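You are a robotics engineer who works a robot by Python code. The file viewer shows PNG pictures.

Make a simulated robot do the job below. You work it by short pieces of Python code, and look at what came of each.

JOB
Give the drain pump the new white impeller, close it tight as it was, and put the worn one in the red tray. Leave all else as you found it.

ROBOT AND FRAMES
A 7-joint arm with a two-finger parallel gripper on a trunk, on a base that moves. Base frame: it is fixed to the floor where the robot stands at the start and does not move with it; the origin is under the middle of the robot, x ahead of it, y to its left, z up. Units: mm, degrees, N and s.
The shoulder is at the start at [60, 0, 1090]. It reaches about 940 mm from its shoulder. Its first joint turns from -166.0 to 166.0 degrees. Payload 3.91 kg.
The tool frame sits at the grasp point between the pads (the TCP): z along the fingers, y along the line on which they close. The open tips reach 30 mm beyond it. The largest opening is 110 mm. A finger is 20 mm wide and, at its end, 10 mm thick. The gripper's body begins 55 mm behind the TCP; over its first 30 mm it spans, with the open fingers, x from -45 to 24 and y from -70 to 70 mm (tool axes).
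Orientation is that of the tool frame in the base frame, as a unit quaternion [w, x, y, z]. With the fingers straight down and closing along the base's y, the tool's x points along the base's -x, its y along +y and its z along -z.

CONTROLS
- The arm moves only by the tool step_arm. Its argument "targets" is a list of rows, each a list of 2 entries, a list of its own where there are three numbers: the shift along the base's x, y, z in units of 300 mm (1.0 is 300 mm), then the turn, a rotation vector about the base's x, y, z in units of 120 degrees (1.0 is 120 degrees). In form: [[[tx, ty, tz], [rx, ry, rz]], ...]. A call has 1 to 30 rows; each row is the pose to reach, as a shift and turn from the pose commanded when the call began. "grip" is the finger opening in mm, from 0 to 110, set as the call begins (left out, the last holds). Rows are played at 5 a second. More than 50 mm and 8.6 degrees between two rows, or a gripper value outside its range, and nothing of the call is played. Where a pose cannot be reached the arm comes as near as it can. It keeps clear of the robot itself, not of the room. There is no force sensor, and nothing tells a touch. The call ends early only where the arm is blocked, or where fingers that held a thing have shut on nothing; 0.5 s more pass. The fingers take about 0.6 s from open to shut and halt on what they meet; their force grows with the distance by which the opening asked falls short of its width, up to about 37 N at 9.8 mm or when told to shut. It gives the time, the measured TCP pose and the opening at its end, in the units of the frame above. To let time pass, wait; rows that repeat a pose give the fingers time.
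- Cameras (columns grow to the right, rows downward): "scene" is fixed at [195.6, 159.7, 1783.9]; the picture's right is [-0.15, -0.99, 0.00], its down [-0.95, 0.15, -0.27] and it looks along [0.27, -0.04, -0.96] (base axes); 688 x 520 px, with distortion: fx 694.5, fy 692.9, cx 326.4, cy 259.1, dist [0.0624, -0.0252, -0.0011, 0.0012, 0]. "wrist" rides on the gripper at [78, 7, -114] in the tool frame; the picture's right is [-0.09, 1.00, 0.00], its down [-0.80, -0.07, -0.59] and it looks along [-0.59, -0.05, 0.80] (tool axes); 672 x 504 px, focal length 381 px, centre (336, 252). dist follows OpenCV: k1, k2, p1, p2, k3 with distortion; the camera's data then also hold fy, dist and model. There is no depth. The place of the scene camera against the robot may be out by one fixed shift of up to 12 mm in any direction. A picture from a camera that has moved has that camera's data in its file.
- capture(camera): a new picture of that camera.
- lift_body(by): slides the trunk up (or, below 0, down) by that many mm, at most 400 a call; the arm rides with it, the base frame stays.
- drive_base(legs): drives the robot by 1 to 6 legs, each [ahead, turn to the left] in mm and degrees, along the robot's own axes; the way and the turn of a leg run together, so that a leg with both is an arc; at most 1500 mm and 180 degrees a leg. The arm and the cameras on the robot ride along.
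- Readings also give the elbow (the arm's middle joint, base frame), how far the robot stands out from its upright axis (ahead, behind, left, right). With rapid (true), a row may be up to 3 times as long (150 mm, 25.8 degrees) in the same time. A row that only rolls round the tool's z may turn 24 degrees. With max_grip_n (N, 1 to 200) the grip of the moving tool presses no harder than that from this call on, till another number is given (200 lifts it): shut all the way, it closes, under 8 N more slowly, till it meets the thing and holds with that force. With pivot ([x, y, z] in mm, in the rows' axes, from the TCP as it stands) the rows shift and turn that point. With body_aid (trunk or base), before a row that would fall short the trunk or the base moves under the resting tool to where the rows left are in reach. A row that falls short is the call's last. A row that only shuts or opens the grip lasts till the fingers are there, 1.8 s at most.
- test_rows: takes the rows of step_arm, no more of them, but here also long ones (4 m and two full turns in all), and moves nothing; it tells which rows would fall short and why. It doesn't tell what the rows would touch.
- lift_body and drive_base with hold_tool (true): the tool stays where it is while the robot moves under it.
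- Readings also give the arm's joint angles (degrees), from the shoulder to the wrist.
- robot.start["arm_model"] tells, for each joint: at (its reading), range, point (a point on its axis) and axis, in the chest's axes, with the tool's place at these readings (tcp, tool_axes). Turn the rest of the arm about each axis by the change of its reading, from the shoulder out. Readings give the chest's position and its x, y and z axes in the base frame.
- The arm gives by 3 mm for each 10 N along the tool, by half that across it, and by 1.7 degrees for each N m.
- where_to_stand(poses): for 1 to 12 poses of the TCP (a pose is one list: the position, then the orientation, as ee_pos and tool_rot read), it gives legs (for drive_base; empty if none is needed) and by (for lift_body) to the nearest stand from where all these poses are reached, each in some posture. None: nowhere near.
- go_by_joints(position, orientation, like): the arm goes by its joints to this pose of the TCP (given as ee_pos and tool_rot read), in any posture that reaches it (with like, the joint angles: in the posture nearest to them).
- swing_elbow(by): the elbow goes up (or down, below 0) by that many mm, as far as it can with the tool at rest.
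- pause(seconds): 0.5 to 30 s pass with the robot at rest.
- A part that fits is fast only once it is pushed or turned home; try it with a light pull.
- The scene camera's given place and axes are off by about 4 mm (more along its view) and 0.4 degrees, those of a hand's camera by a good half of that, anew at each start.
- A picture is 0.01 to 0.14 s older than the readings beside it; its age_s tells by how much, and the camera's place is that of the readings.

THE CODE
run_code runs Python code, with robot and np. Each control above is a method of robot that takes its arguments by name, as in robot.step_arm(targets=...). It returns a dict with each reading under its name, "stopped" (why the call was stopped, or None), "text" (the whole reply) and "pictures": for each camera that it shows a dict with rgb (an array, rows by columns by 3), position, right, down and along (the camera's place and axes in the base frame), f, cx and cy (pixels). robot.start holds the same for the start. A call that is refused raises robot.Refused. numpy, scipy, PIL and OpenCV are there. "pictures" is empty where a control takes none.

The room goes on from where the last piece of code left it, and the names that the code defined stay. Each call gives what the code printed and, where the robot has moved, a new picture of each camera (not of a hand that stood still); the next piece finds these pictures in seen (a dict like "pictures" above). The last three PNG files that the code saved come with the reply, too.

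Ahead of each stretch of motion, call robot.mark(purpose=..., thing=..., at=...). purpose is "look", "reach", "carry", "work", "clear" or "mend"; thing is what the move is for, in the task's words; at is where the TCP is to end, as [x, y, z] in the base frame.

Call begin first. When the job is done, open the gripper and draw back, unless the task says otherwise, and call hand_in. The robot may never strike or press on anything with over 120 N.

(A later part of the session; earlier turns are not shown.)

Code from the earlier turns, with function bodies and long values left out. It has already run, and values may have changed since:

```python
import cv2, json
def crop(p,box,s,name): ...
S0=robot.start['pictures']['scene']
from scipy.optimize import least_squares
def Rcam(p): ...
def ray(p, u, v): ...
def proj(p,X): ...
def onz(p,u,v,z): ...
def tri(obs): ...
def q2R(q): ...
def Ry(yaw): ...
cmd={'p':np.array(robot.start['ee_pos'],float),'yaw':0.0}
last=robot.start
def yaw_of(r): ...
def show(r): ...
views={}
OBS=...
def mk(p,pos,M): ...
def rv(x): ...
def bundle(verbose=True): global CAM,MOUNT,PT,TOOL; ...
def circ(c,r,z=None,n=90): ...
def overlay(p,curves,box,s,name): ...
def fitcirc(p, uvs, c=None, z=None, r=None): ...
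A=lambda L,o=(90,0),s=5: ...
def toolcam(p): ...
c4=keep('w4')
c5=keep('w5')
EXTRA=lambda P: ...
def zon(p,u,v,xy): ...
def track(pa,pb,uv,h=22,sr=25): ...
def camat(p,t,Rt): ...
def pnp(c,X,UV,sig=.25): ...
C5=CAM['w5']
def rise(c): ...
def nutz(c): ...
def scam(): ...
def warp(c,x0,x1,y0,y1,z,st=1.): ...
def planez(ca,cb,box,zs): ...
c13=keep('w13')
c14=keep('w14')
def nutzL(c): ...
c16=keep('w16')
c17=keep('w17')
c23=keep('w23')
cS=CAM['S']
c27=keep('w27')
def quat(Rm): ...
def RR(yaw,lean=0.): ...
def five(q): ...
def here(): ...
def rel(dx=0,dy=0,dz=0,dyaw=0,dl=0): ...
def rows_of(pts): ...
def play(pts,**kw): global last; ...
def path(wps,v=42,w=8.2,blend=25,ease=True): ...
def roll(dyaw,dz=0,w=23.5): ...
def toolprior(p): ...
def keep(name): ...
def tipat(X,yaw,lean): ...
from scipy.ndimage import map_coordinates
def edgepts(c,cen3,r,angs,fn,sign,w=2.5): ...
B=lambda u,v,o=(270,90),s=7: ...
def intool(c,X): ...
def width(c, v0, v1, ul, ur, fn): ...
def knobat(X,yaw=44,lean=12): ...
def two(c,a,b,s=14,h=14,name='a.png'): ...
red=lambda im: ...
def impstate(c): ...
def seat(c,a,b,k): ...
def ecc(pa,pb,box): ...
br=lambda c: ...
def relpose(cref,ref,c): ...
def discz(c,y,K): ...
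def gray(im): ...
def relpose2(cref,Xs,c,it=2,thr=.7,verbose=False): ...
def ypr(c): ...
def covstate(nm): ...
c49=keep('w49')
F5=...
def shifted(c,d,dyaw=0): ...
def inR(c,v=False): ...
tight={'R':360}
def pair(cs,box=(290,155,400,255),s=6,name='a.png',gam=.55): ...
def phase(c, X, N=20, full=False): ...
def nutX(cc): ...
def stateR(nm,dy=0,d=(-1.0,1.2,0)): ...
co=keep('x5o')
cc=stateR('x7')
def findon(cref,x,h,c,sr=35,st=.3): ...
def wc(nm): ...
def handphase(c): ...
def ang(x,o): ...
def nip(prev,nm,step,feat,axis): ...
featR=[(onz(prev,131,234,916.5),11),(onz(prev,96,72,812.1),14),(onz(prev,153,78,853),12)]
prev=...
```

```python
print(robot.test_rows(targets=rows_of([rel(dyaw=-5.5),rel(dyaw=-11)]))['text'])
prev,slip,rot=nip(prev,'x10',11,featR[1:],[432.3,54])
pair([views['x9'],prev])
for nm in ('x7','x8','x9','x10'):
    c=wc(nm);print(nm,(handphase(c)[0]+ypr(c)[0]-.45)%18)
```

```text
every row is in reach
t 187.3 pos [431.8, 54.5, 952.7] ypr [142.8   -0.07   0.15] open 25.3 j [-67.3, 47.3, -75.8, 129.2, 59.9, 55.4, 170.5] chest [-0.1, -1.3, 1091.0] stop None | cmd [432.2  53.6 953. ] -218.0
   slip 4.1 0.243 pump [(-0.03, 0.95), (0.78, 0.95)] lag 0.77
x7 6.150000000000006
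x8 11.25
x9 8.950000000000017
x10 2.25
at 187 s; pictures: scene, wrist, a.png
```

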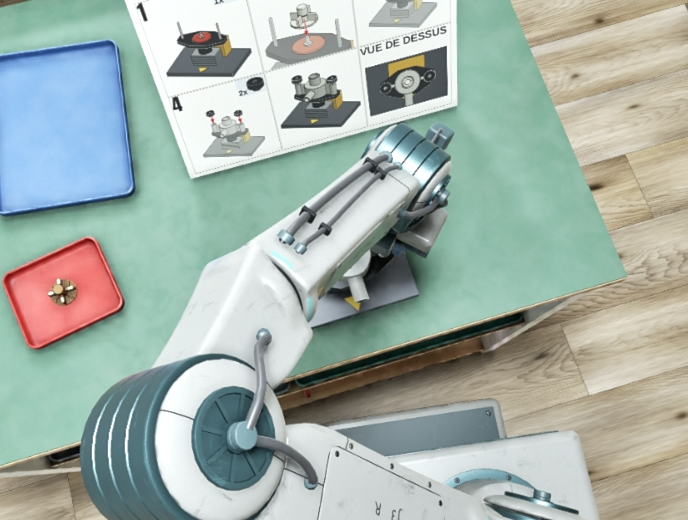

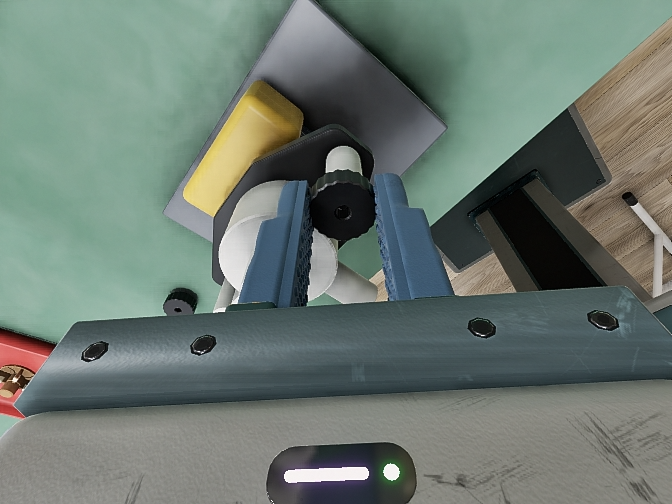

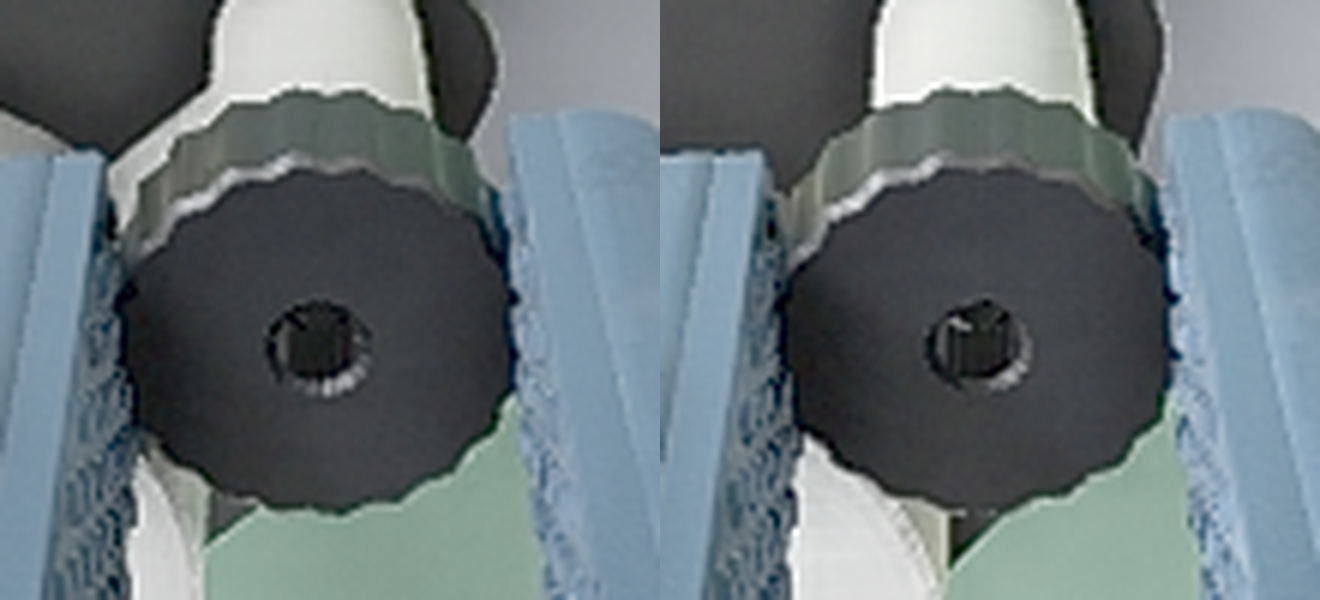

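```python
print('slip when first undone: L',handphase(c13),handphase(c14),'R',handphase(c4),handphase(c5))
nLt=tri([(c16,343.25,215.25),(c23,601.5,98.5),(c17,590.5,93.5),(c27,520.5,68.5)]);print(nLt)
robot.mark(purpose='clear',thing='right knurled nut',at=[432,54,1005])
r=play([here()],grip=38)
robot.mark(purpose='reach',thing='left knurled nut',at=[403,276,835])
P=path([rel(dz=55,dyaw=12),(406,262,1005,-70,0),(403.3,275.6,900,-25,0),(403.3,275.6,837,-15,0)],blend=25,v=38)
print(len(P),robot.test_rows(targets=rows_of(P[:30]))['text'])
r=play(P,grip=42)
c55=keep('w55');print(c55['t'])
crop(c55,(270,150,430,270),6,'a.png')
```

```text
slip when first undone: L (np.float64(4.343313320470827), 0.263) (np.float64(4.043213957491048), 0.257) R (np.float64(2.946993277160715), 0.28) (np.float64(2.548746784440482), 0.286)
(array([403.11, 275.82, 816.49]), array([0.32, 0.65, 1.05, 0.42]))
t 187.8 pos [431.9, 54.9, 952.6] ypr [142.3    0.04   0.11] open 38.2 j [-67.4, 47.4, -75.9, 129.2, 59.9, 55.4, 171.1] chest [-0.1, -1.3, 1090.9] stop None | cmd [432.2  53.6 953. ] -218.0
27 every row is in reach
t 193.6 pos [402.1, 277.3, 833.5] ypr [-14.82   0.     0.  ] open 42.3 j [-56.0, 43.0, -20.6, 118.0, 35.0, 24.8, 23.1] chest [0.0, -1.1, 1090.5] stop None | cmd [403.3 275.6 837. ] -15.0
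[402.11 277.11 833.63]
at 194 s; pictures: scene, wrist, a.png
```

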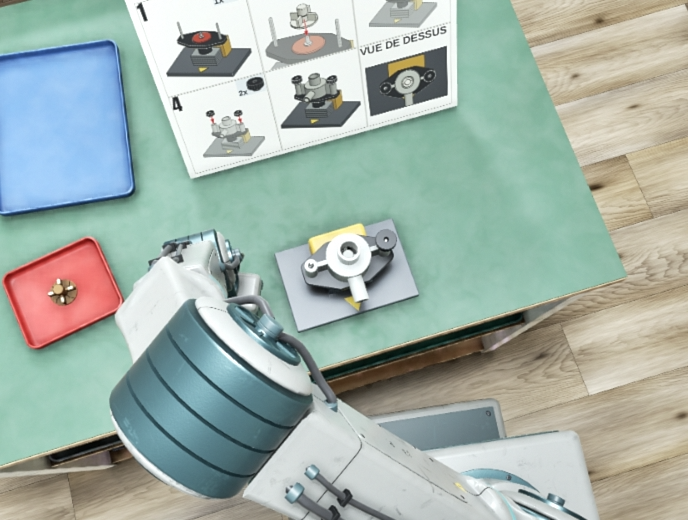

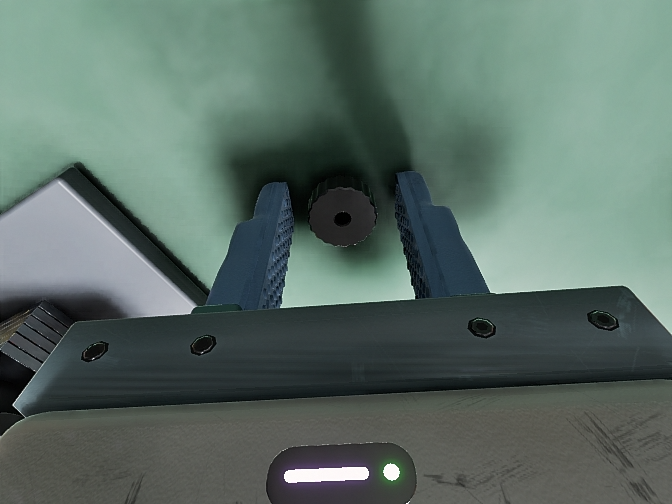

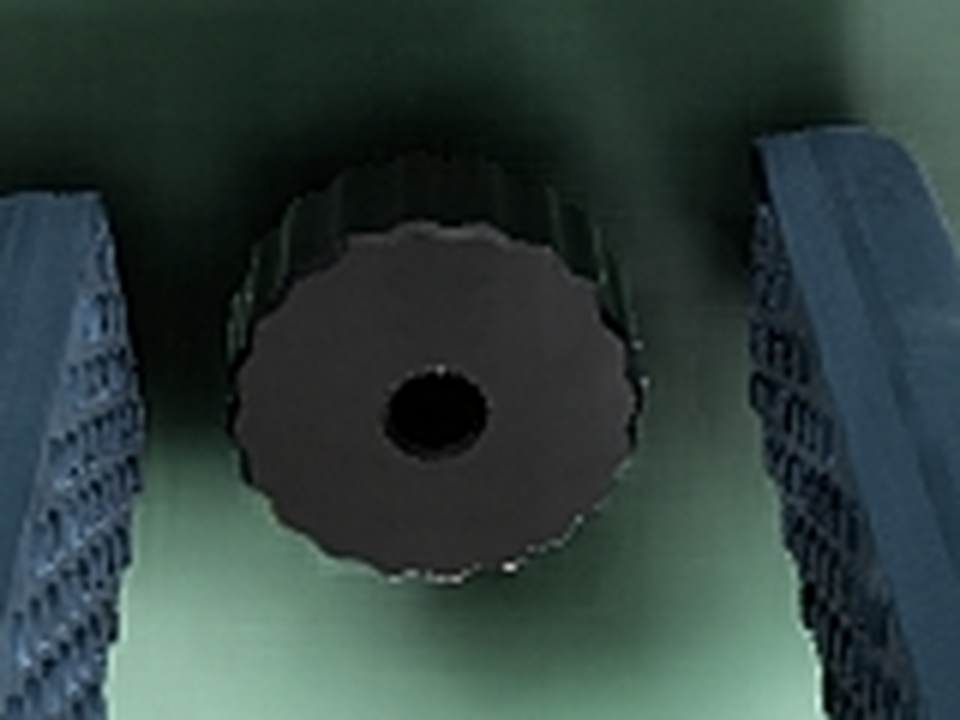

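```python
n=onz(c55,342.8,219,816.6);print(n)
d=n-c55['t']
r=play([rel(d[0],d[1],1.)])
r=play([here()],grip=0)
c56=keep('w56');uvn=track(c55,c56,(342.8,219),h=20);NT=intool(c56,onz(c56,*uvn[0],816.6));print(c56['t'],uvn,NT)
robot.mark(purpose='carry',thing='left knurled nut',at=[416.8,153.3,955])
r=play(path([rel(dz=60,dyaw=6),(405,262,985,55,0),(416.8,153.3,990,100,0),(416.8,153.3,969,105,0)],blend=22,v=38))
c57=keep('w57');print(c57['t'])
crop(c57,(170,0,520,270),4,'a.png');crop(c49,(170,40,520,290),4,'b.png')
```

```text
[403.63 276.51 816.6 ]
t 194.1 pos [404.2, 275.6, 836.6] ypr [-14.93   0.01   0.11] open 42.3 j [-55.8, 42.8, -20.8, 117.9, 34.8, 25.1, 23.0] chest [0.0, -1.3, 1090.5] stop None | cmd [404.82 275.   838.  ] -15.0
t 194.7 pos [404.3, 276.0, 836.4] ypr [-14.93   0.01   0.11] open 25.8 j [-55.8, 42.8, -20.8, 117.8, 34.8, 25.2, 23.1] chest [-0.1, -1.2, 1090.5] stop None | cmd [404.82 275.   838.  ] -15.0
[404.11 275.69 836.74] (array([343.6, 211. ]), 0.9347585439682007) [ 0.11  0.29 20.14]
t 198.6 pos [416.5, 154.3, 967.7] ypr [104.86  -0.16  -0.02] open 25.8 j [-30.4, 18.8, -8.0, 126.5, 4.8, 35.0, -86.0] chest [-0.1, -1.2, 1090.8] stop None | cmd [416.8 153.3 969. ] 105.0
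[416.76 155.46 967.57]
at 199 s; pictures: scene, wrist, a.png, b.png
```

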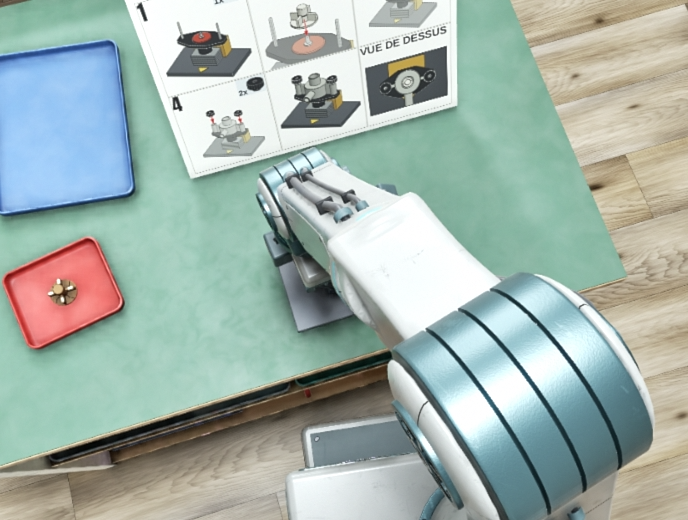

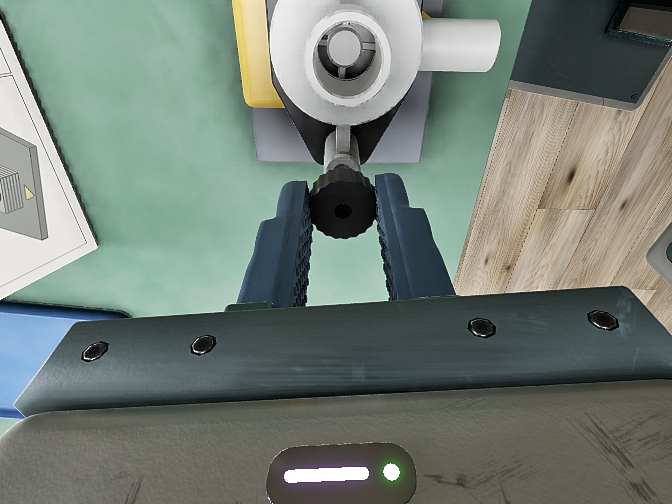

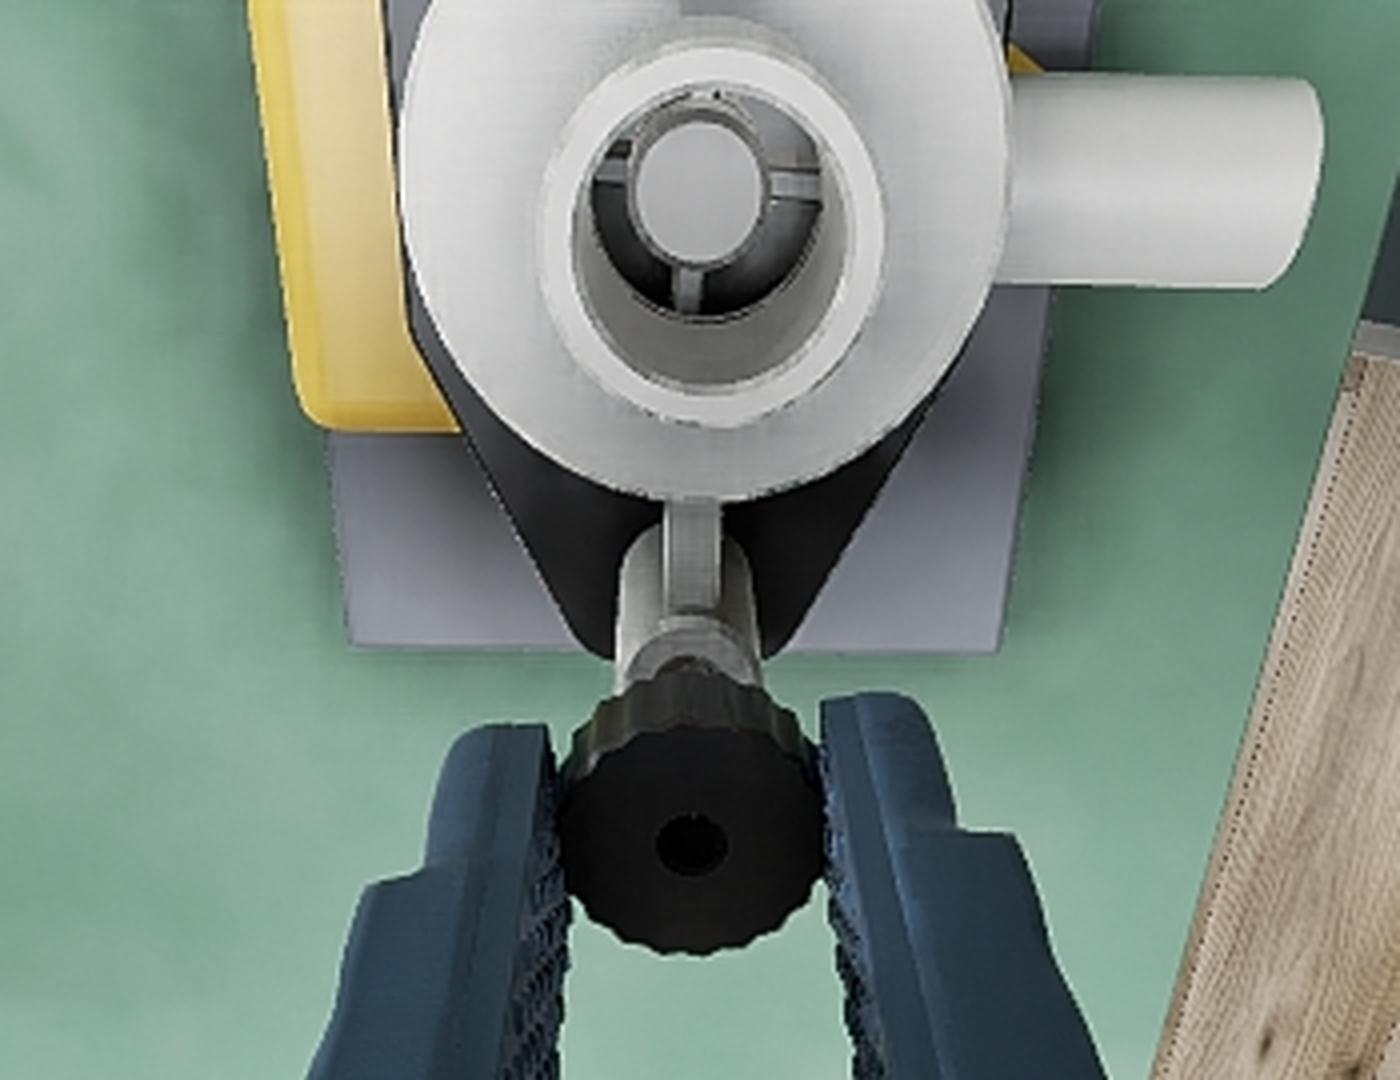

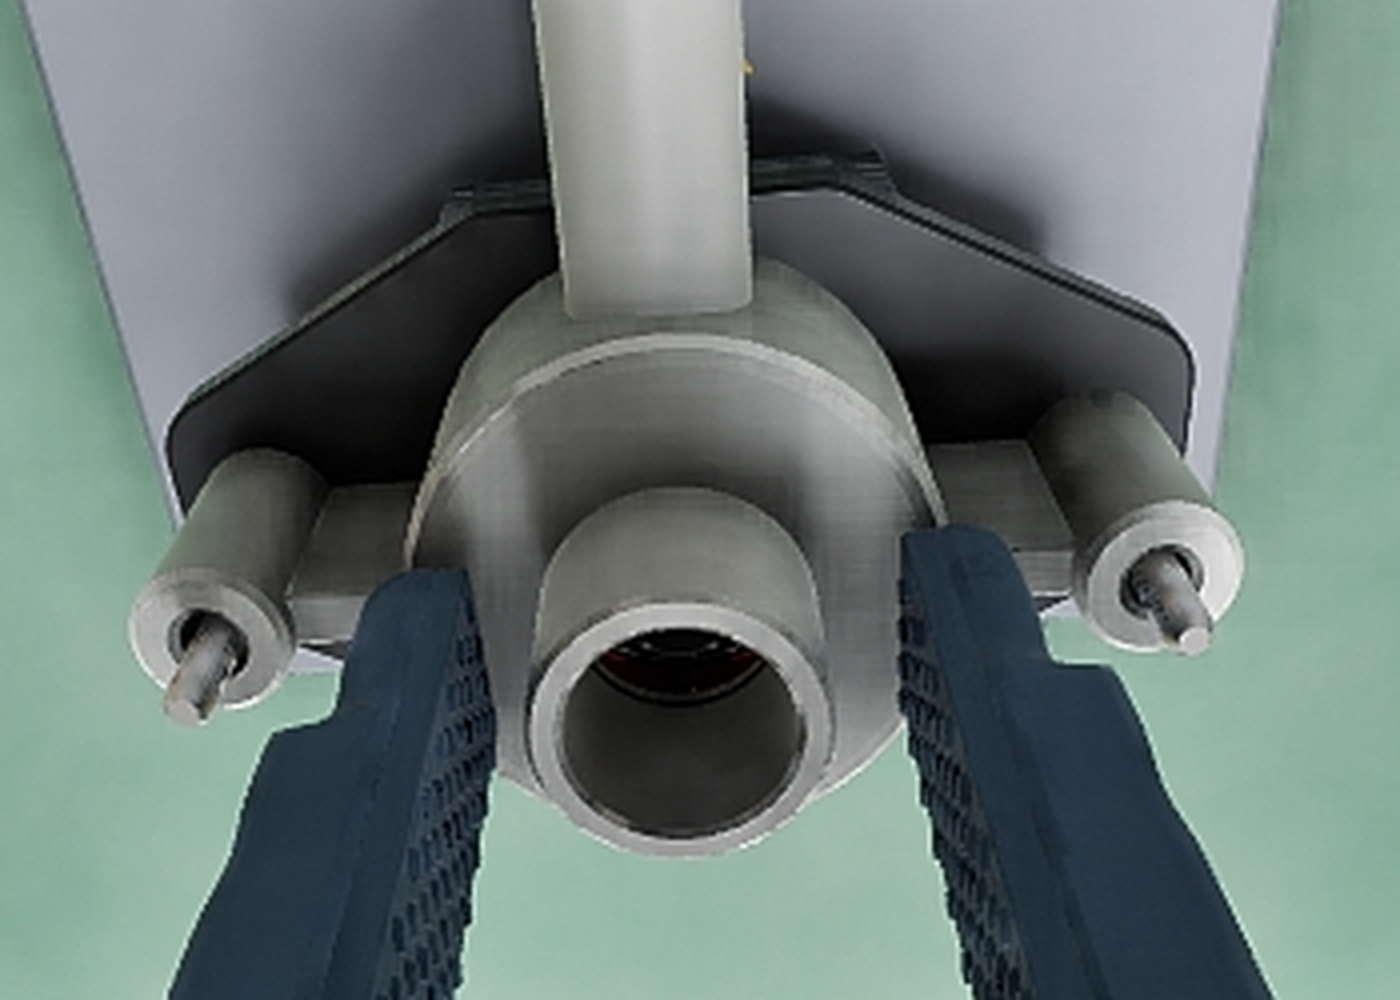

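```python
kn=onz(c57,170+698/4,191/4,912.2);inl=fitcirc(c57,A([(572,240),(610,125),(705,80),(805,122),(850,235),(812,345),(715,392),(615,350)],(170,0),4),z=939.6)
e=onz(c57,170+349/4,646/4,812.1)-onz(c57,170+999/4,654/4,812.1);th=np.arctan2(e[1],e[0]);u=np.array([-np.sin(th),np.cos(th)])
print('knob',kn,'inlet',inl,'yaw',np.degrees(th),'stud',kn[:2]+50*u,inl[0]+50*u)
print('boss',fitcirc(c57,A([(628,665),(650,630),(692,616),(735,630),(757,665)],(170,0),4),z=916.3,r=8.3))
print('nut',c57['t']+c57['Rt']@(NT*[1,0,1]))
```

```text
knob [425.03 103.87 912.2 ] inlet (array([424.48, 103.74]), 939.6, np.float64(11.549692825861225), np.float64(0.144331594102086)) yaw 8.984644578731647 stud [417.22 153.26] [416.67 153.13]
boss (array([416.7 , 152.98]), 916.3, 8.3, np.float64(0.32064870894382))
nut [416.78 155.38 947.43]
at 199 s; pictures: none, as the robot has not moved
```

```python
F57=[(np.array([*inl[0],939.6]),15),(onz(c57,257.2,161.5,812.1),7),(onz(c57,419.8,163.5,812.1),7),(onz(c57,249,103,851),7),(onz(c57,490,66,903),6)]
def stL(nm):
    c=keep(nm);cc=relpose2(c57,F57,c);print('   tool',cc['t'],'nut',cc['t']+cc['Rt']@(NT*[1,0,1]),'read',c['t'],track(c57,c,(343,211),h=30));return cc
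r=play([rel(.1,-1.3,-.3),rel(.2,-2.2,-1),rel(.2,-2.2,-4),rel(.2,-2.2,-7),rel(.2,-2.2,-8)])
cc=stL('w58')
if cc['t'][2]<962.3:
    r=play(path([rel(0,0,-5.7)],v=4))
    cc=stL('w59')
```

```text
t 199.8 pos [416.2, 154.0, 960.1] ypr [104.86  -0.25   0.05] open 25.8 j [-29.9, 19.6, -7.8, 127.0, 5.0, 33.8, -86.5] chest [0.1, -1.2, 1090.8] stop None | cmd [417.  151.1 961. ] 105.0
   tool [416.63 153.45 960.03] nut [416.65 153.33 939.89] read [416.25 154.01 959.76] (array([343., 211.]), 0.9986321330070496)
t 200.5 pos [416.4, 153.0, 954.6] ypr [104.86  -0.16  -0.02] open 25.8 j [-29.7, 20.2, -7.6, 127.0, 5.2, 33.1, -86.7] chest [-0.2, -1.1, 1090.9] stop None | cmd [417.  151.1 955.3] 105.0
   tool [417.01 153.91 955.84] nut [417.02 153.85 935.7 ] read [416.6  153.44 955.59] (array([343., 211.]), 0.9976249933242798)
at 201 s; pictures: scene, wrist
```

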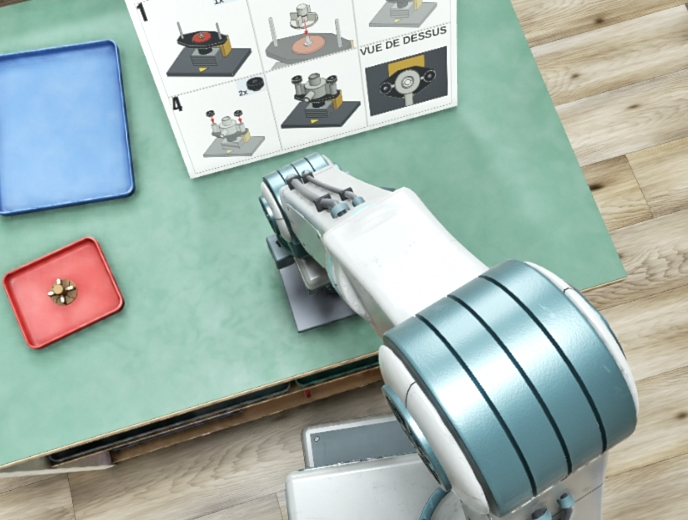

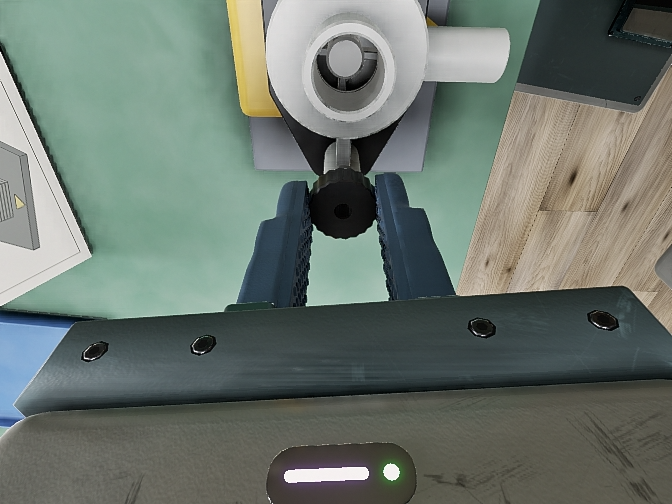

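```python
F13=[(onz(c13,*uv,z),h) for uv,z,h in [((259,26),812.1,7),((319,142),881.7,5),((401,81),881.7,6),((488,68),881.7,6),((578,104),881.7,6),((354,30),853,7)]]
uv13,_=track(c5,c13,(342.8,213.2),h=30);nL13=onz(c13,*uv13,933.2);print(uv13,nL13,'orig phase',phase(c13,nL13))
def inL(c,v=False):
    cc=relpose2(c13,F13,c,verbose=v);uv,s=track(c5,c,(342.8,213.2),h=30)
    X=zon(cc,*uv,nL13);print('   tool',cc['t'],ypr(cc),'uv',uv,'on axis',X,'above tight',round(X[2]-933.2,2),'phase',phase(cc,X));cc['nz']=X[2];return cc
inL(wc('w12'))
robot.mark(purpose='work',thing='left knurled nut: screw on',at=[416.8,153.3,953])
r=play(path([(416.5,152.4,954.6,-175,0)],w=23.5));tight['L']=280
cc=inL(keep('y0'),True)
for i in (1,2):
    z0=cc['nz']
    r=play(path([(416.4,152.7,z0+19.6,205,0)],w=23.5),grip=35)
    r=play([here()],grip=0)
    r=play(roll(-380,-1.0));tight['L']+=380
    cc=inL(keep('y%d'%i))
    if z0-cc['nz']<.5 or cc['nz']-933.2<1.15: break
print(tight)
```

```text
[343.  214.8] [415.68 153.28 933.2 ] orig phase (0.272, 9.4)
   tool [417.01 153.16 952.88] [-174.79   -0.21    0.02] uv [342.6 214.6] on axis [415.68 153.25 933.15] above tight -0.05 phase (0.259, 8.6)
t 203.9 pos [416.1, 152.7, 954.1] ypr [-175.19   -0.      0.11] open 25.8 j [-80.2, 44.9, -72.9, 127.0, 56.7, 53.7, 146.8] chest [-0.8, -0.8, 1089.7] stop None | cmd [416.5 152.4 954.6] -175.0
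[0.98, 0.93, 0.96, 0.98, 0.96, 0.98] [-0.1  -0.02  0.52 -0.69 -0.36  0.5  -0.28 -0.1   0.52  0.24  0.02 -0.04]
   tool [415.43 153.44 955.28] [-175.29    0.02    0.19] uv [342.4 211.6] on axis [415.67 153.58 935.77] above tight 2.57 phase (0.274, 5.9)
t 207.9 pos [416.9, 154.4, 954.5] ypr [-154.82    0.34    0.07] open 34.8 j [-6.1, 21.3, 19.6, 127.1, -12.9, 33.1, -169.9] chest [0.1, 0.5, 1089.6] stop None | cmd [416.4  152.7  955.37] 205.0
t 208.4 pos [417.2, 154.0, 954.5] ypr [-154.82    0.34    0.07] open 25.2 j [-6.2, 21.3, 19.6, 127.1, -12.9, 33.1, -169.9] chest [0.3, 0.3, 1089.6] stop None | cmd [416.4  152.7  955.37] 205.0
t 212.4 pos [417.8, 152.5, 954.2] ypr [-175.07    0.12   -0.11] open 25.1 j [-77.0, 39.6, -67.0, 127.2, 51.9, 48.3, 150.7] chest [0.5, 0.4, 1089.4] stop None | cmd [416.4  152.7  954.37] -175.0
   tool [416.88 153.39 953.88] [-175.12    0.18   -0.03] uv [342.8 215.6] on axis [415.68 153.45 934.9 ] above tight 1.7 phase (0.27, 5.1)
t 216.4 pos [417.5, 154.5, 953.6] ypr [-154.82   -0.05    0.22] open 35.5 j [-1.1, 22.1, 25.7, 126.9, -17.2, 34.2, -165.8] chest [0.7, 0.8, 1088.6] stop None | cmd [416.4 152.7 954.5] 205.0
t 216.9 pos [417.5, 154.1, 953.5] ypr [-154.82   -0.05    0.22] open 25.4 j [-1.0, 22.1, 25.7, 126.9, -17.2, 34.2, -165.8] chest [0.8, 0.6, 1088.7] stop None | cmd [416.4 152.7 954.5] 205.0
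t 220.9 pos [416.4, 151.7, 952.8] ypr [-175.19   -0.12    0.11] open 25.4 j [-75.2, 37.5, -64.1, 126.9, 49.0, 46.5, 153.4] chest [0.2, -0.3, 1089.8] stop None | cmd [416.4 152.7 953.5] -175.0
   tool [416.64 153.58 953.57] [-175.26   -0.      0.21] uv [342.6 214.8] on axis [415.67 153.64 934.47] above tight 1.27 phase (0.263, 2.7)
{'R': 1440, 'L': 1040}
at 221 s; pictures: scene, wrist
```

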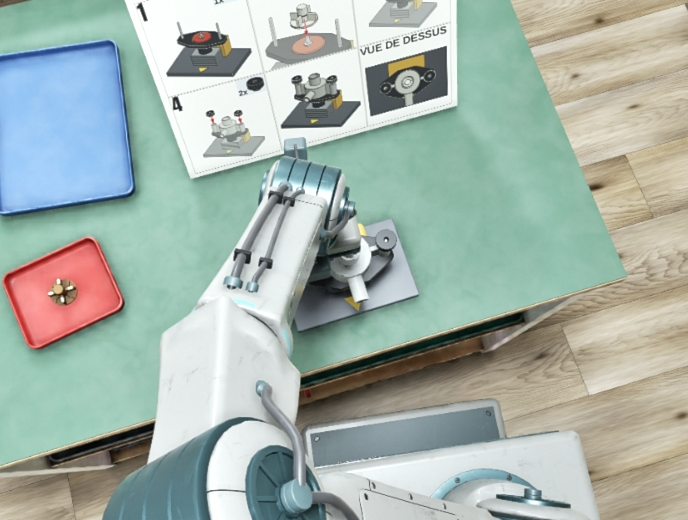

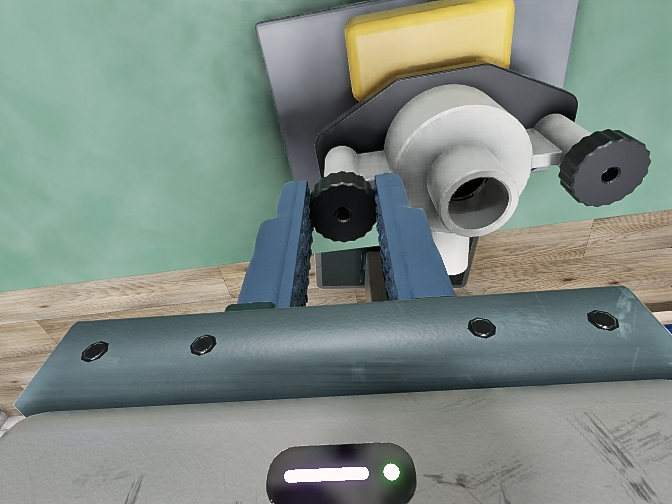

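```python
def hp(im):
    g=np.log(gray(im)+12);return cv2.GaussianBlur(g,(0,0),.8)-cv2.GaussianBlur(g,(0,0),3)
def patchmatch(cref,c,uv,z,h,mask=None,dz=0):
    # template of c predicted from cref through the horizontal plane z; gives where the ref point appears in c
    X=onz(cref,*uv,z);p=proj(c,X+[0,0,dz])[0];u0,v0=int(round(p[0]))-h,int(round(p[1]))-h
    cs=np.array([(u0,v0),(u0+2*h,v0),(u0+2*h,v0+2*h),(u0,v0+2*h)],float)
    src=proj(cref,np.array([onz(c,*q,z+dz)-[0,0,dz] for q in cs]))
    H=cv2.getPerspectiveTransform((cs-[u0,v0]-.5).astype(np.float32),(src-.5).astype(np.float32))
    T=cv2.warpPerspective(hp(cref['rgb']),H,(2*h,2*h),flags=cv2.INTER_CUBIC|cv2.WARP_INVERSE_MAP);I=hp(c['rgb'])
    yy,xx=np.mgrid[0:2*h,0:2*h];m=np.ones_like(T,bool) if mask is None else mask(xx+u0+.5-p[0],yy+v0+.5-p[1])
    t=T[m]-T[m].mean();t/=np.linalg.norm(t)
    sub=I[max(v0-10,0):v0+2*h+10,max(u0-10,0):u0+2*h+10];oy,ox=v0-max(v0-10,0),u0-max(u0-10,0)
    def f(d):
        s=map_coordinates(sub,[yy[m]+oy+d[1],xx[m]+ox+d[0]],order=3,mode='nearest').astype(float);s=s-s.mean();return s/np.linalg.norm(s)-t
    d0=min([(a,b) for a in range(-4,5) for b in range(-4,5)],key=lambda d:np.sum(f(d)**2))
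    from scipy.optimize import minimize
    s=minimize(lambda d:np.sum(f(d)**2),d0,method='Nelder-Mead',options=dict(xatol=.01,fatol=1e-5,initial_simplex=np.array(d0)+np.array([[0,0],[.5,0],[0,.5]])))
    return X,p+s.x,1-s.fun/2
nutmask=lambda x,y:((np.abs(x)<22)&(y>14)&(y<34))|(x*x+y*y<130)
def fine(cref,c,pump,floor,nutuv,nutz0,guess=0):
    cc=c
    for it in range(2):
        Mp=[patchmatch(cref,cc,*a) for a in pump];Mf=[patchmatch(cref,cc,*a) for a in floor]
        Mp=[m for m in Mp if m[2]>.8];Mf=[m for m in Mf if m[2]>.7]
        def f(x):
            k=camat(c,c['t']+x[:3],rv(x[3:6])@c['Rt']);o=np.array([425,104,0.])
            return np.r_[np.ravel([proj(k,m[0])[0]-m[1] for m in Mp])/.1,np.ravel([proj(k,o+rv([0,0,x[6]])@(m[0]-o)+[x[7],x[8],0])[0]-m[1] for m in Mf])/.1,x[:3]/3,x[3:6]/1,x[6]/.3,x[7:9]/.7]
        s=least_squares(f,np.zeros(9),loss='soft_l1');cc=camat(c,c['t']+s.x[:3],rv(s.x[3:6])@c['Rt'])
    N0=onz(cref,*nutuv,nutz0)
    def rim(k,z):
        y=ypr(k)[0];angs=np.arange(-36,36,1.)+y
        for _ in range(3):
            E=edgepts(k,[N0[0],N0[1],z-.6],13.2,angs,lambda im:im[...,1],1,w=1.8)
            g=lambda zz:np.mean([np.linalg.norm(onz(k,*e,zz-.6)[:2]-N0[:2]) for e in E])-13.2
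            z=z-g(z)/(g(z+1)-g(z))
        return z
    return cc,rim(cc,nutz0+guess)-rim(cref,nutz0),len(Mp),len(Mf),np.abs(s.fun[:2*len(Mp)]).max()*.1
pumpL=[((260,27),812.1,9),((320,142),881.7,8),((401,80),881.7,8),((488,68),881.7,9),((577,103),881.7,7),((353,28),853,10)]
floorL=[((100,303),0,12),((180,293),0,13),((520,272),0,13),((590,265),0,14)]
for nm,g in (('w12',0),('y0',2.6),('y1',1.8),('y2',1)):
    o=fine(c13,wc(nm),pumpL,floorL,uv13,933.2,g);print(nm,o[0]['t'],o[1:])
pumpR=[(OBS['fl']['w5'],881.7,9),(OBS['p4']['w5'],812.1,8),(OBS['p2']['w5'],812.1,10),((145,208),881,8),((186,146),881.7,8),((353,126),881.7,8),((153,107),853,10)]
floorR=[((520,240),0,18),((580,220),0,18),((640,200),0,18)]
for nm,g,a in (('w7',.6,598),('u0',1.4,958),('u1',2.2,1318),('w54',2,None),('x0',1.3,None),('x0o',1.3,None),('x1',.5,None),('x2a',.5,None),('x2',-.3,None),('x3a',-.3,None),('x3',-.7,None),('x7',-.7,None),('x8',-.7,None)):
    o=fine(C5,relpose2(C5,F5,shifted(wc(nm),[-1,1.2,0],-.3)),pumpR,floorR,(342.8,213.2),934.3,g);print(nm,o[0]['t'],'above orig',round(o[1]+.729,2),'expected',a and round(a/450,2),o[2:])
```

```text
w12 [417.   153.03 952.99] (np.float64(0.104404075469688), 6, 4, np.float64(1.2199095928703514))
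y0 [415.61 153.38 955.55] (np.float64(2.4000631785381756), 6, 4, np.float64(1.0365902485263518))
y1 [417.22 153.21 953.94] (np.float64(1.4681998412290795), 6, 4, np.float64(0.556916304829258))
y2 [416.82 153.29 953.64] (np.float64(1.0600806865959385), 6, 4, np.float64(0.9783065317412252))
w7 [430.7   55.54 955.35] above orig 1.27 expected 1.33 (7, 3, np.float64(0.9095772057098088))
u0 [430.95  55.67 953.7 ] above orig 2.24 expected 2.13 (7, 3, np.float64(0.2365493177405824))
u1 [431.07  55.47 954.61] above orig 2.62 expected 2.93 (7, 3, np.float64(0.29464283847403294))
w54 [431.18  55.94 954.48] above orig 3.18 expected None (7, 3, np.float64(0.4985080589503923))
x0 [431.23  55.68 954.08] above orig 2.44 expected None (7, 3, np.float64(0.23729651030066634))
x0o [431.27  57.27 955.27] above orig 2.42 expected None (7, 3, np.float64(0.19641921764738868))
x1 [430.93  55.78 954.49] above orig 1.78 expected None (7, 3, np.float64(0.39187882772756666))
x2a [430.47  55.95 953.38] above orig 1.51 expected None (7, 3, np.float64(0.9128697613068653))
x2 [430.62  55.8  952.95] above orig 0.86 expected None (7, 3, np.float64(0.1957704087166121))
x3a [431.03  55.81 951.66] above orig 0.6 expected None (7, 3, np.float64(0.7126834007751199))
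x3 [431.43  55.75 951.53] above orig 0.35 expected None (7, 3, np.float64(0.29378361421572663))
x7 [431.29  55.49 952.42] above orig 0.06 expected None (6, 2, np.float64(0.47596837734880637))
x8 [431.58  55.53 952.29] above orig -0.1 expected None (7, 3, np.float64(0.49760868350853116))
at 221 s; pictures: none, as the robot has not moved
```

```python
robot.mark(purpose='work',thing='left knurled nut: tighten',at=[416.8,153.3,952])
r=play(path([(416.3,152.5,953.6,218,0)],w=23.5),grip=35)
r=play([here()],grip=0)
ca=keep('y3a');print(handphase(ca))
r=play(roll(-340,-.8));tight['L']+=340
prev=keep('y3');print(handphase(prev),'lag',(ypr(prev)[0]-cmd['yaw'])*1.5,tight)
crop(prev,(230,0,672,290),3,'a.png')
```

```text
t 225.2 pos [416.2, 152.3, 954.2] ypr [-141.83   -0.11    0.32] open 35.2 j [8.1, 24.3, 36.6, 127.2, -25.4, 35.7, -171.1] chest [0.4, 0.9, 1089.2] stop None | cmd [416.3 152.5 953.6] 218.0
t 225.8 pos [416.5, 152.1, 954.1] ypr [-141.83    0.36    0.  ] open 25.4 j [8.5, 24.2, 36.8, 127.3, -25.2, 35.2, -171.4] chest [0.5, 1.0, 1089.1] stop None | cmd [416.3 152.5 953.6] 218.0
(np.float64(2.28237496817124), 0.309)
t 229.6 pos [416.9, 153.4, 953.1] ypr [-122.51    0.01   -0.26] open 25.4 j [-57.9, 25.7, -40.7, 127.0, 28.7, 36.6, 118.8] chest [0.3, 0.7, 1089.3] stop None | cmd [416.3 152.5 952.8] -122.0
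(np.float64(1.7188742900633542), 0.247) lag -0.47831143509502283 {'R': 1440, 'L': 1380}
at 230 s; pictures: scene, wrist, a.png
```

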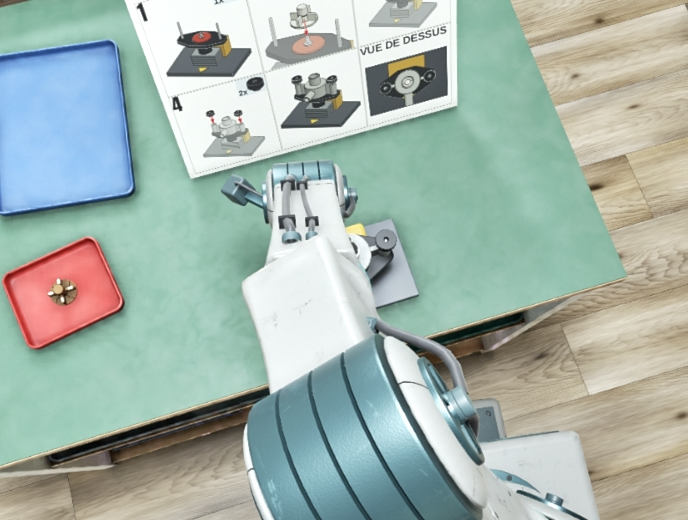

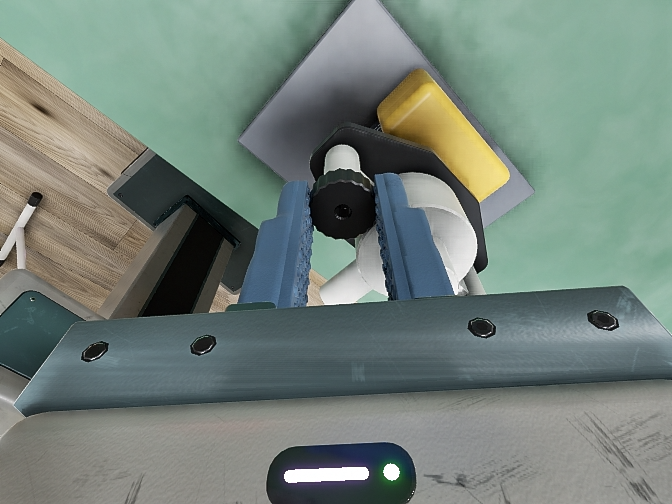

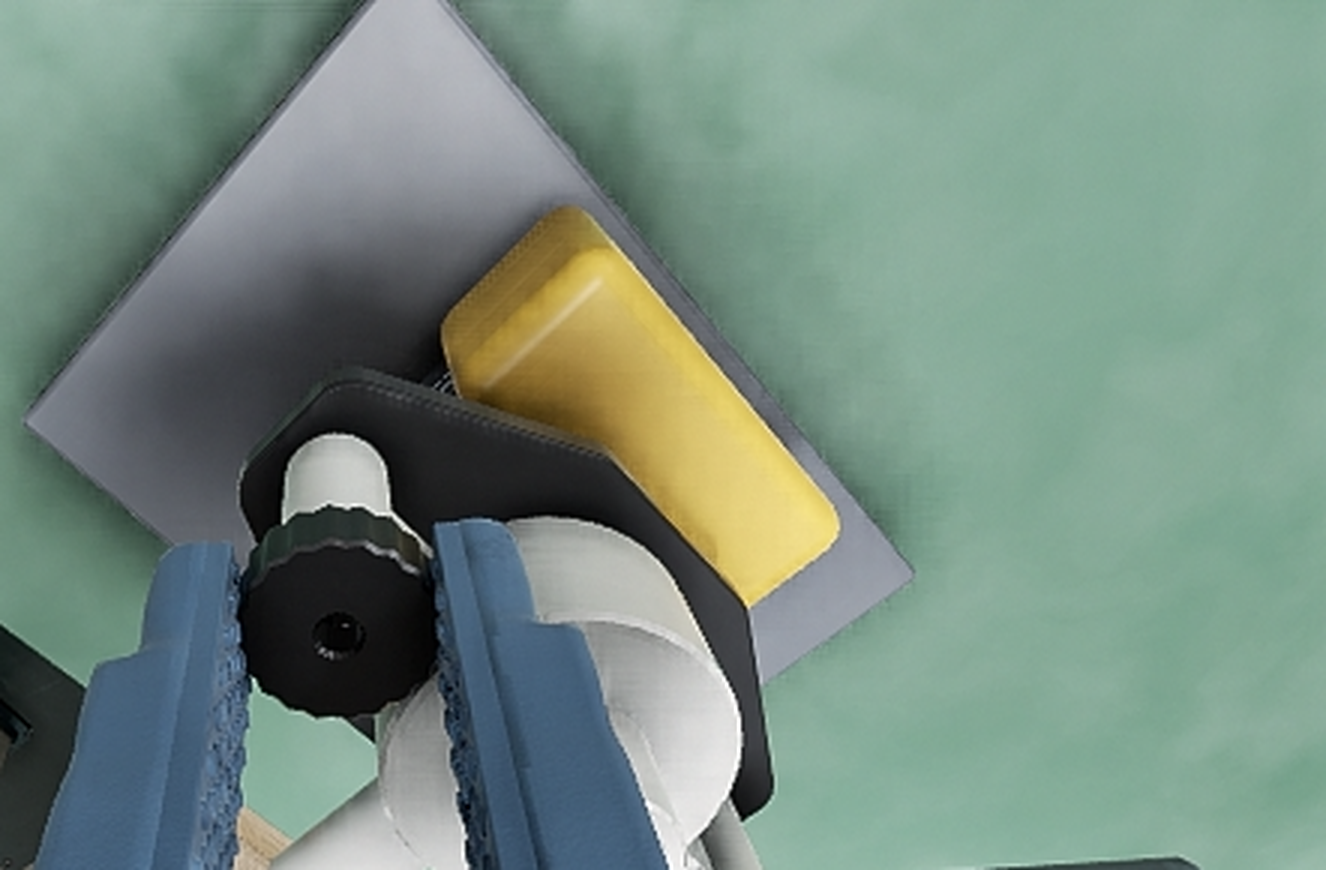

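```python
featL=[(onz(prev,533,191.5,812.1),14),(onz(prev,507,176,853),12)]
tot=0
for i,st in enumerate((30,22,14,14,14)):
    prev,slip,rot=nip(prev,'y%d'%(4+i),st,featL,[416.8,153.3]);tot+=slip;tight['L']+=st
    print('   hand',tight['L'],'nut',tight['L']-tot)
    if tot>12 or rot<-1.5: break
pair([views['y3'],prev])
```

```text
t 230.3 pos [416.7, 153.5, 953.1] ypr [-151.98    0.08   -0.33] open 25.4 j [-63.7, 28.1, -47.8, 127.2, 34.6, 38.3, 143.1] chest [0.3, 0.6, 1089.3] stop None | cmd [416.3 152.5 952.8] -152.0
   slip -0.7 0.264 pump [(0.32, 0.92), (1.74, 0.89)] lag -0.12
   hand 1410 nut 1410.7401585226369
t 231.1 pos [416.7, 153.6, 953.0] ypr [-174.04    0.      0.  ] open 25.4 j [-67.6, 30.4, -53.0, 127.2, 39.0, 40.2, 161.0] chest [0.3, 1.1, 1089.3] stop None | cmd [416.3 152.5 952.8] -174.0
   slip 0.1 0.247 pump [(1.99, 0.3), (-1.1, 0.76)] lag -0.01
   hand 1432 nut 1432.6102594717788
t 231.8 pos [416.7, 153.7, 953.0] ypr [172.09  -0.12  -0.11] open 25.4 j [-74.1, 36.1, -62.4, 127.2, 47.7, 45.2, 167.3] chest [0.1, 0.9, 1089.3] stop None | cmd [416.3 152.5 952.8] -188.0
   slip -0.4 0.267 pump [(19.01, 1.0), (12.6, 0.89)] lag 0.01
   hand 1446 nut 1447.0272706037572
t 232.6 pos [416.7, 153.7, 953.0] ypr [157.99   0.09  -0.13] open 25.4 j [-80.4, 46.1, -73.4, 127.3, 58.5, 54.3, 172.1] chest [0.4, 0.7, 1089.5] stop None | cmd [416.3 152.5 952.8] -202.0
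   slip 0.1 0.264 pump [(19.01, 1.0), (26.83, 1.0)] lag -0.01
   hand 1460 nut 1460.9135534158306
t 233.5 pos [416.8, 153.4, 952.5] ypr [144.36  -0.36  -0.  ] open 25.4 j [-83.9, 79.8, -95.6, 127.1, 78.5, 88.6, 172.1] chest [0.3, 0.6, 1089.4] stop None | cmd [416.3 152.5 952.8] -216.0
   slip 0.3 0.25 pump [(19.01, 1.0), (26.83, 1.0)] lag 0.41
   hand 1474 nut 1474.5945376822428
at 234 s; pictures: scene, wrist, a.png
```

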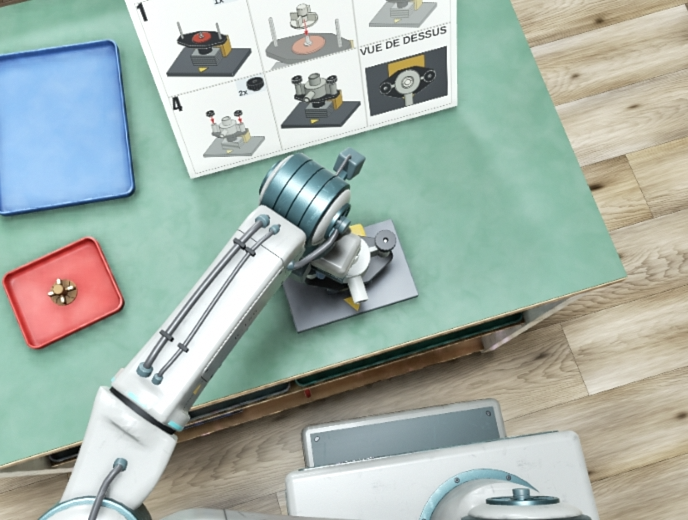

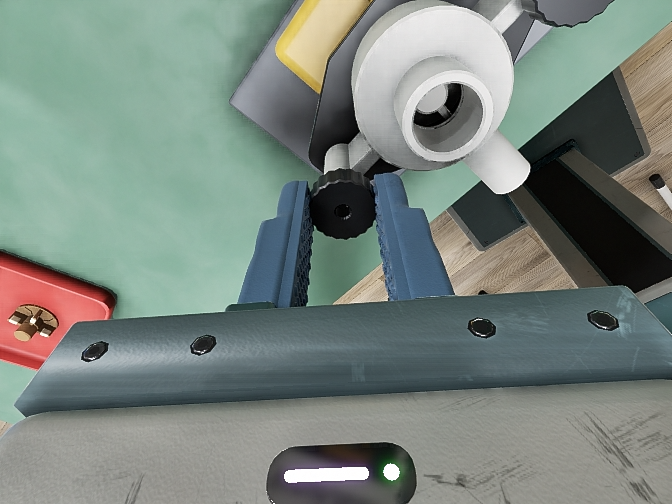

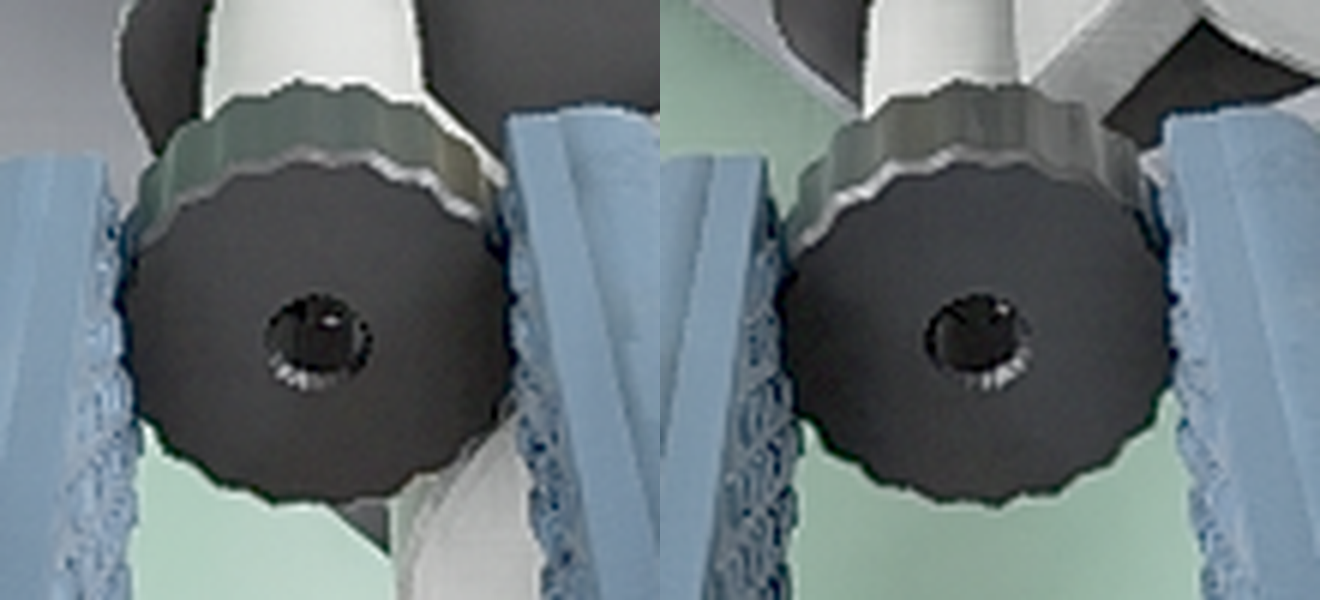

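```python
def pumppose():
    s=scam();A_=[];B_=[]
    for uv in ((391,220),(417,295),(298,330)):
        t,q=track(S0,s,uv,h=7,sr=10)
        if q>.85: A_.append(onz(cS,*uv,812)[:2]);B_.append(onz(cS,*t,812)[:2])
    A_,B_=np.array(A_),np.array(B_);a=A_-A_.mean(0);b=B_-B_.mean(0)
    th=np.degrees(np.arctan2((a[:,0]*b[:,1]-a[:,1]*b[:,0]).sum(),(a*b).sum()));print('   pump turned',round(th,2),'shift',B_.mean(0)-A_.mean(0),len(a));return th
th0=pumppose();print(last['elbow'])
robot.mark(purpose='work',thing='left knurled nut: tighten',at=[416.8,153.3,952])
r=play([here()]+path([(416.4,152.9,952.6,-152,0)],w=23.5),grip=35)
r=play([here()],grip=0)
p0=(handphase(prev)[0]+ypr(prev)[0])%18
prev=keep('y9');print('knurl before/after regrip',p0,(handphase(prev)[0]+ypr(prev)[0])%18)
featL=[(np.array([496.5,26.5,812.1]),12)]
tot=0
for i in range(3):
    prev,slip,rot=nip(prev,'y%d'%(10+i),14,featL,[416.8,153.3]);tot+=slip;tight['L']+=14;th=pumppose()
    print('   hand',tight['L'],'nut',tight['L']-tot+th-th0)
    if tot>4 or th-th0<-1.5: break
pair([views['y9'],prev])
```

```text
pump turned 0.54 shift [-0.01 -0.2 ] 3
[135.9, 367.7, 1160.1]
t 235.4 pos [416.7, 154.1, 951.3] ypr [-151.62   -0.11   -0.03] open 35.2 j [-84.3, 74.4, -92.3, 127.0, 76.0, 82.5, 109.6] chest [0.4, 1.2, 1088.9] stop None | cmd [416.4 152.9 952.6] -152.0
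t 236.0 pos [416.9, 153.7, 951.3] ypr [-151.98   -0.22   -0.06] open 25.1 j [-84.3, 74.4, -92.3, 126.9, 76.0, 82.6, 110.0] chest [0.4, 1.0, 1089.0] stop None | cmd [416.4 152.9 952.6] -152.0
knurl before/after regrip 1.4000000000000057 1.4000000000000057
t 236.8 pos [417.6, 154.8, 950.4] ypr [-165.05   -0.11   -0.01] open 25.1 j [-84.2, 75.8, -93.1, 126.9, 76.7, 84.0, 122.6] chest [0.5, 1.0, 1089.0] stop None | cmd [416.4 152.9 952.6] -166.0
   slip 1.6 0.27 pump [(-8.53, 0.38)] lag 0.96
   pump turned 0.54 shift [-0.01 -0.2 ] 3
   hand 1488 nut 1486.4276406673223
t 237.5 pos [417.5, 154.5, 950.4] ypr [-178.97   -0.12    0.23] open 25.5 j [-84.1, 77.2, -93.8, 126.9, 77.3, 85.4, 136.3] chest [0.5, 0.9, 1089.3] stop None | cmd [416.4 152.9 952.6] -180.0
   slip 3.7 0.271 pump [(-14.58, 0.8)] lag 0.95
   pump turned 0.54 shift [-0.01 -0.2 ] 3
   hand 1502 nut 1496.7210104650853
at 237 s; pictures: scene, wrist, a.png
```

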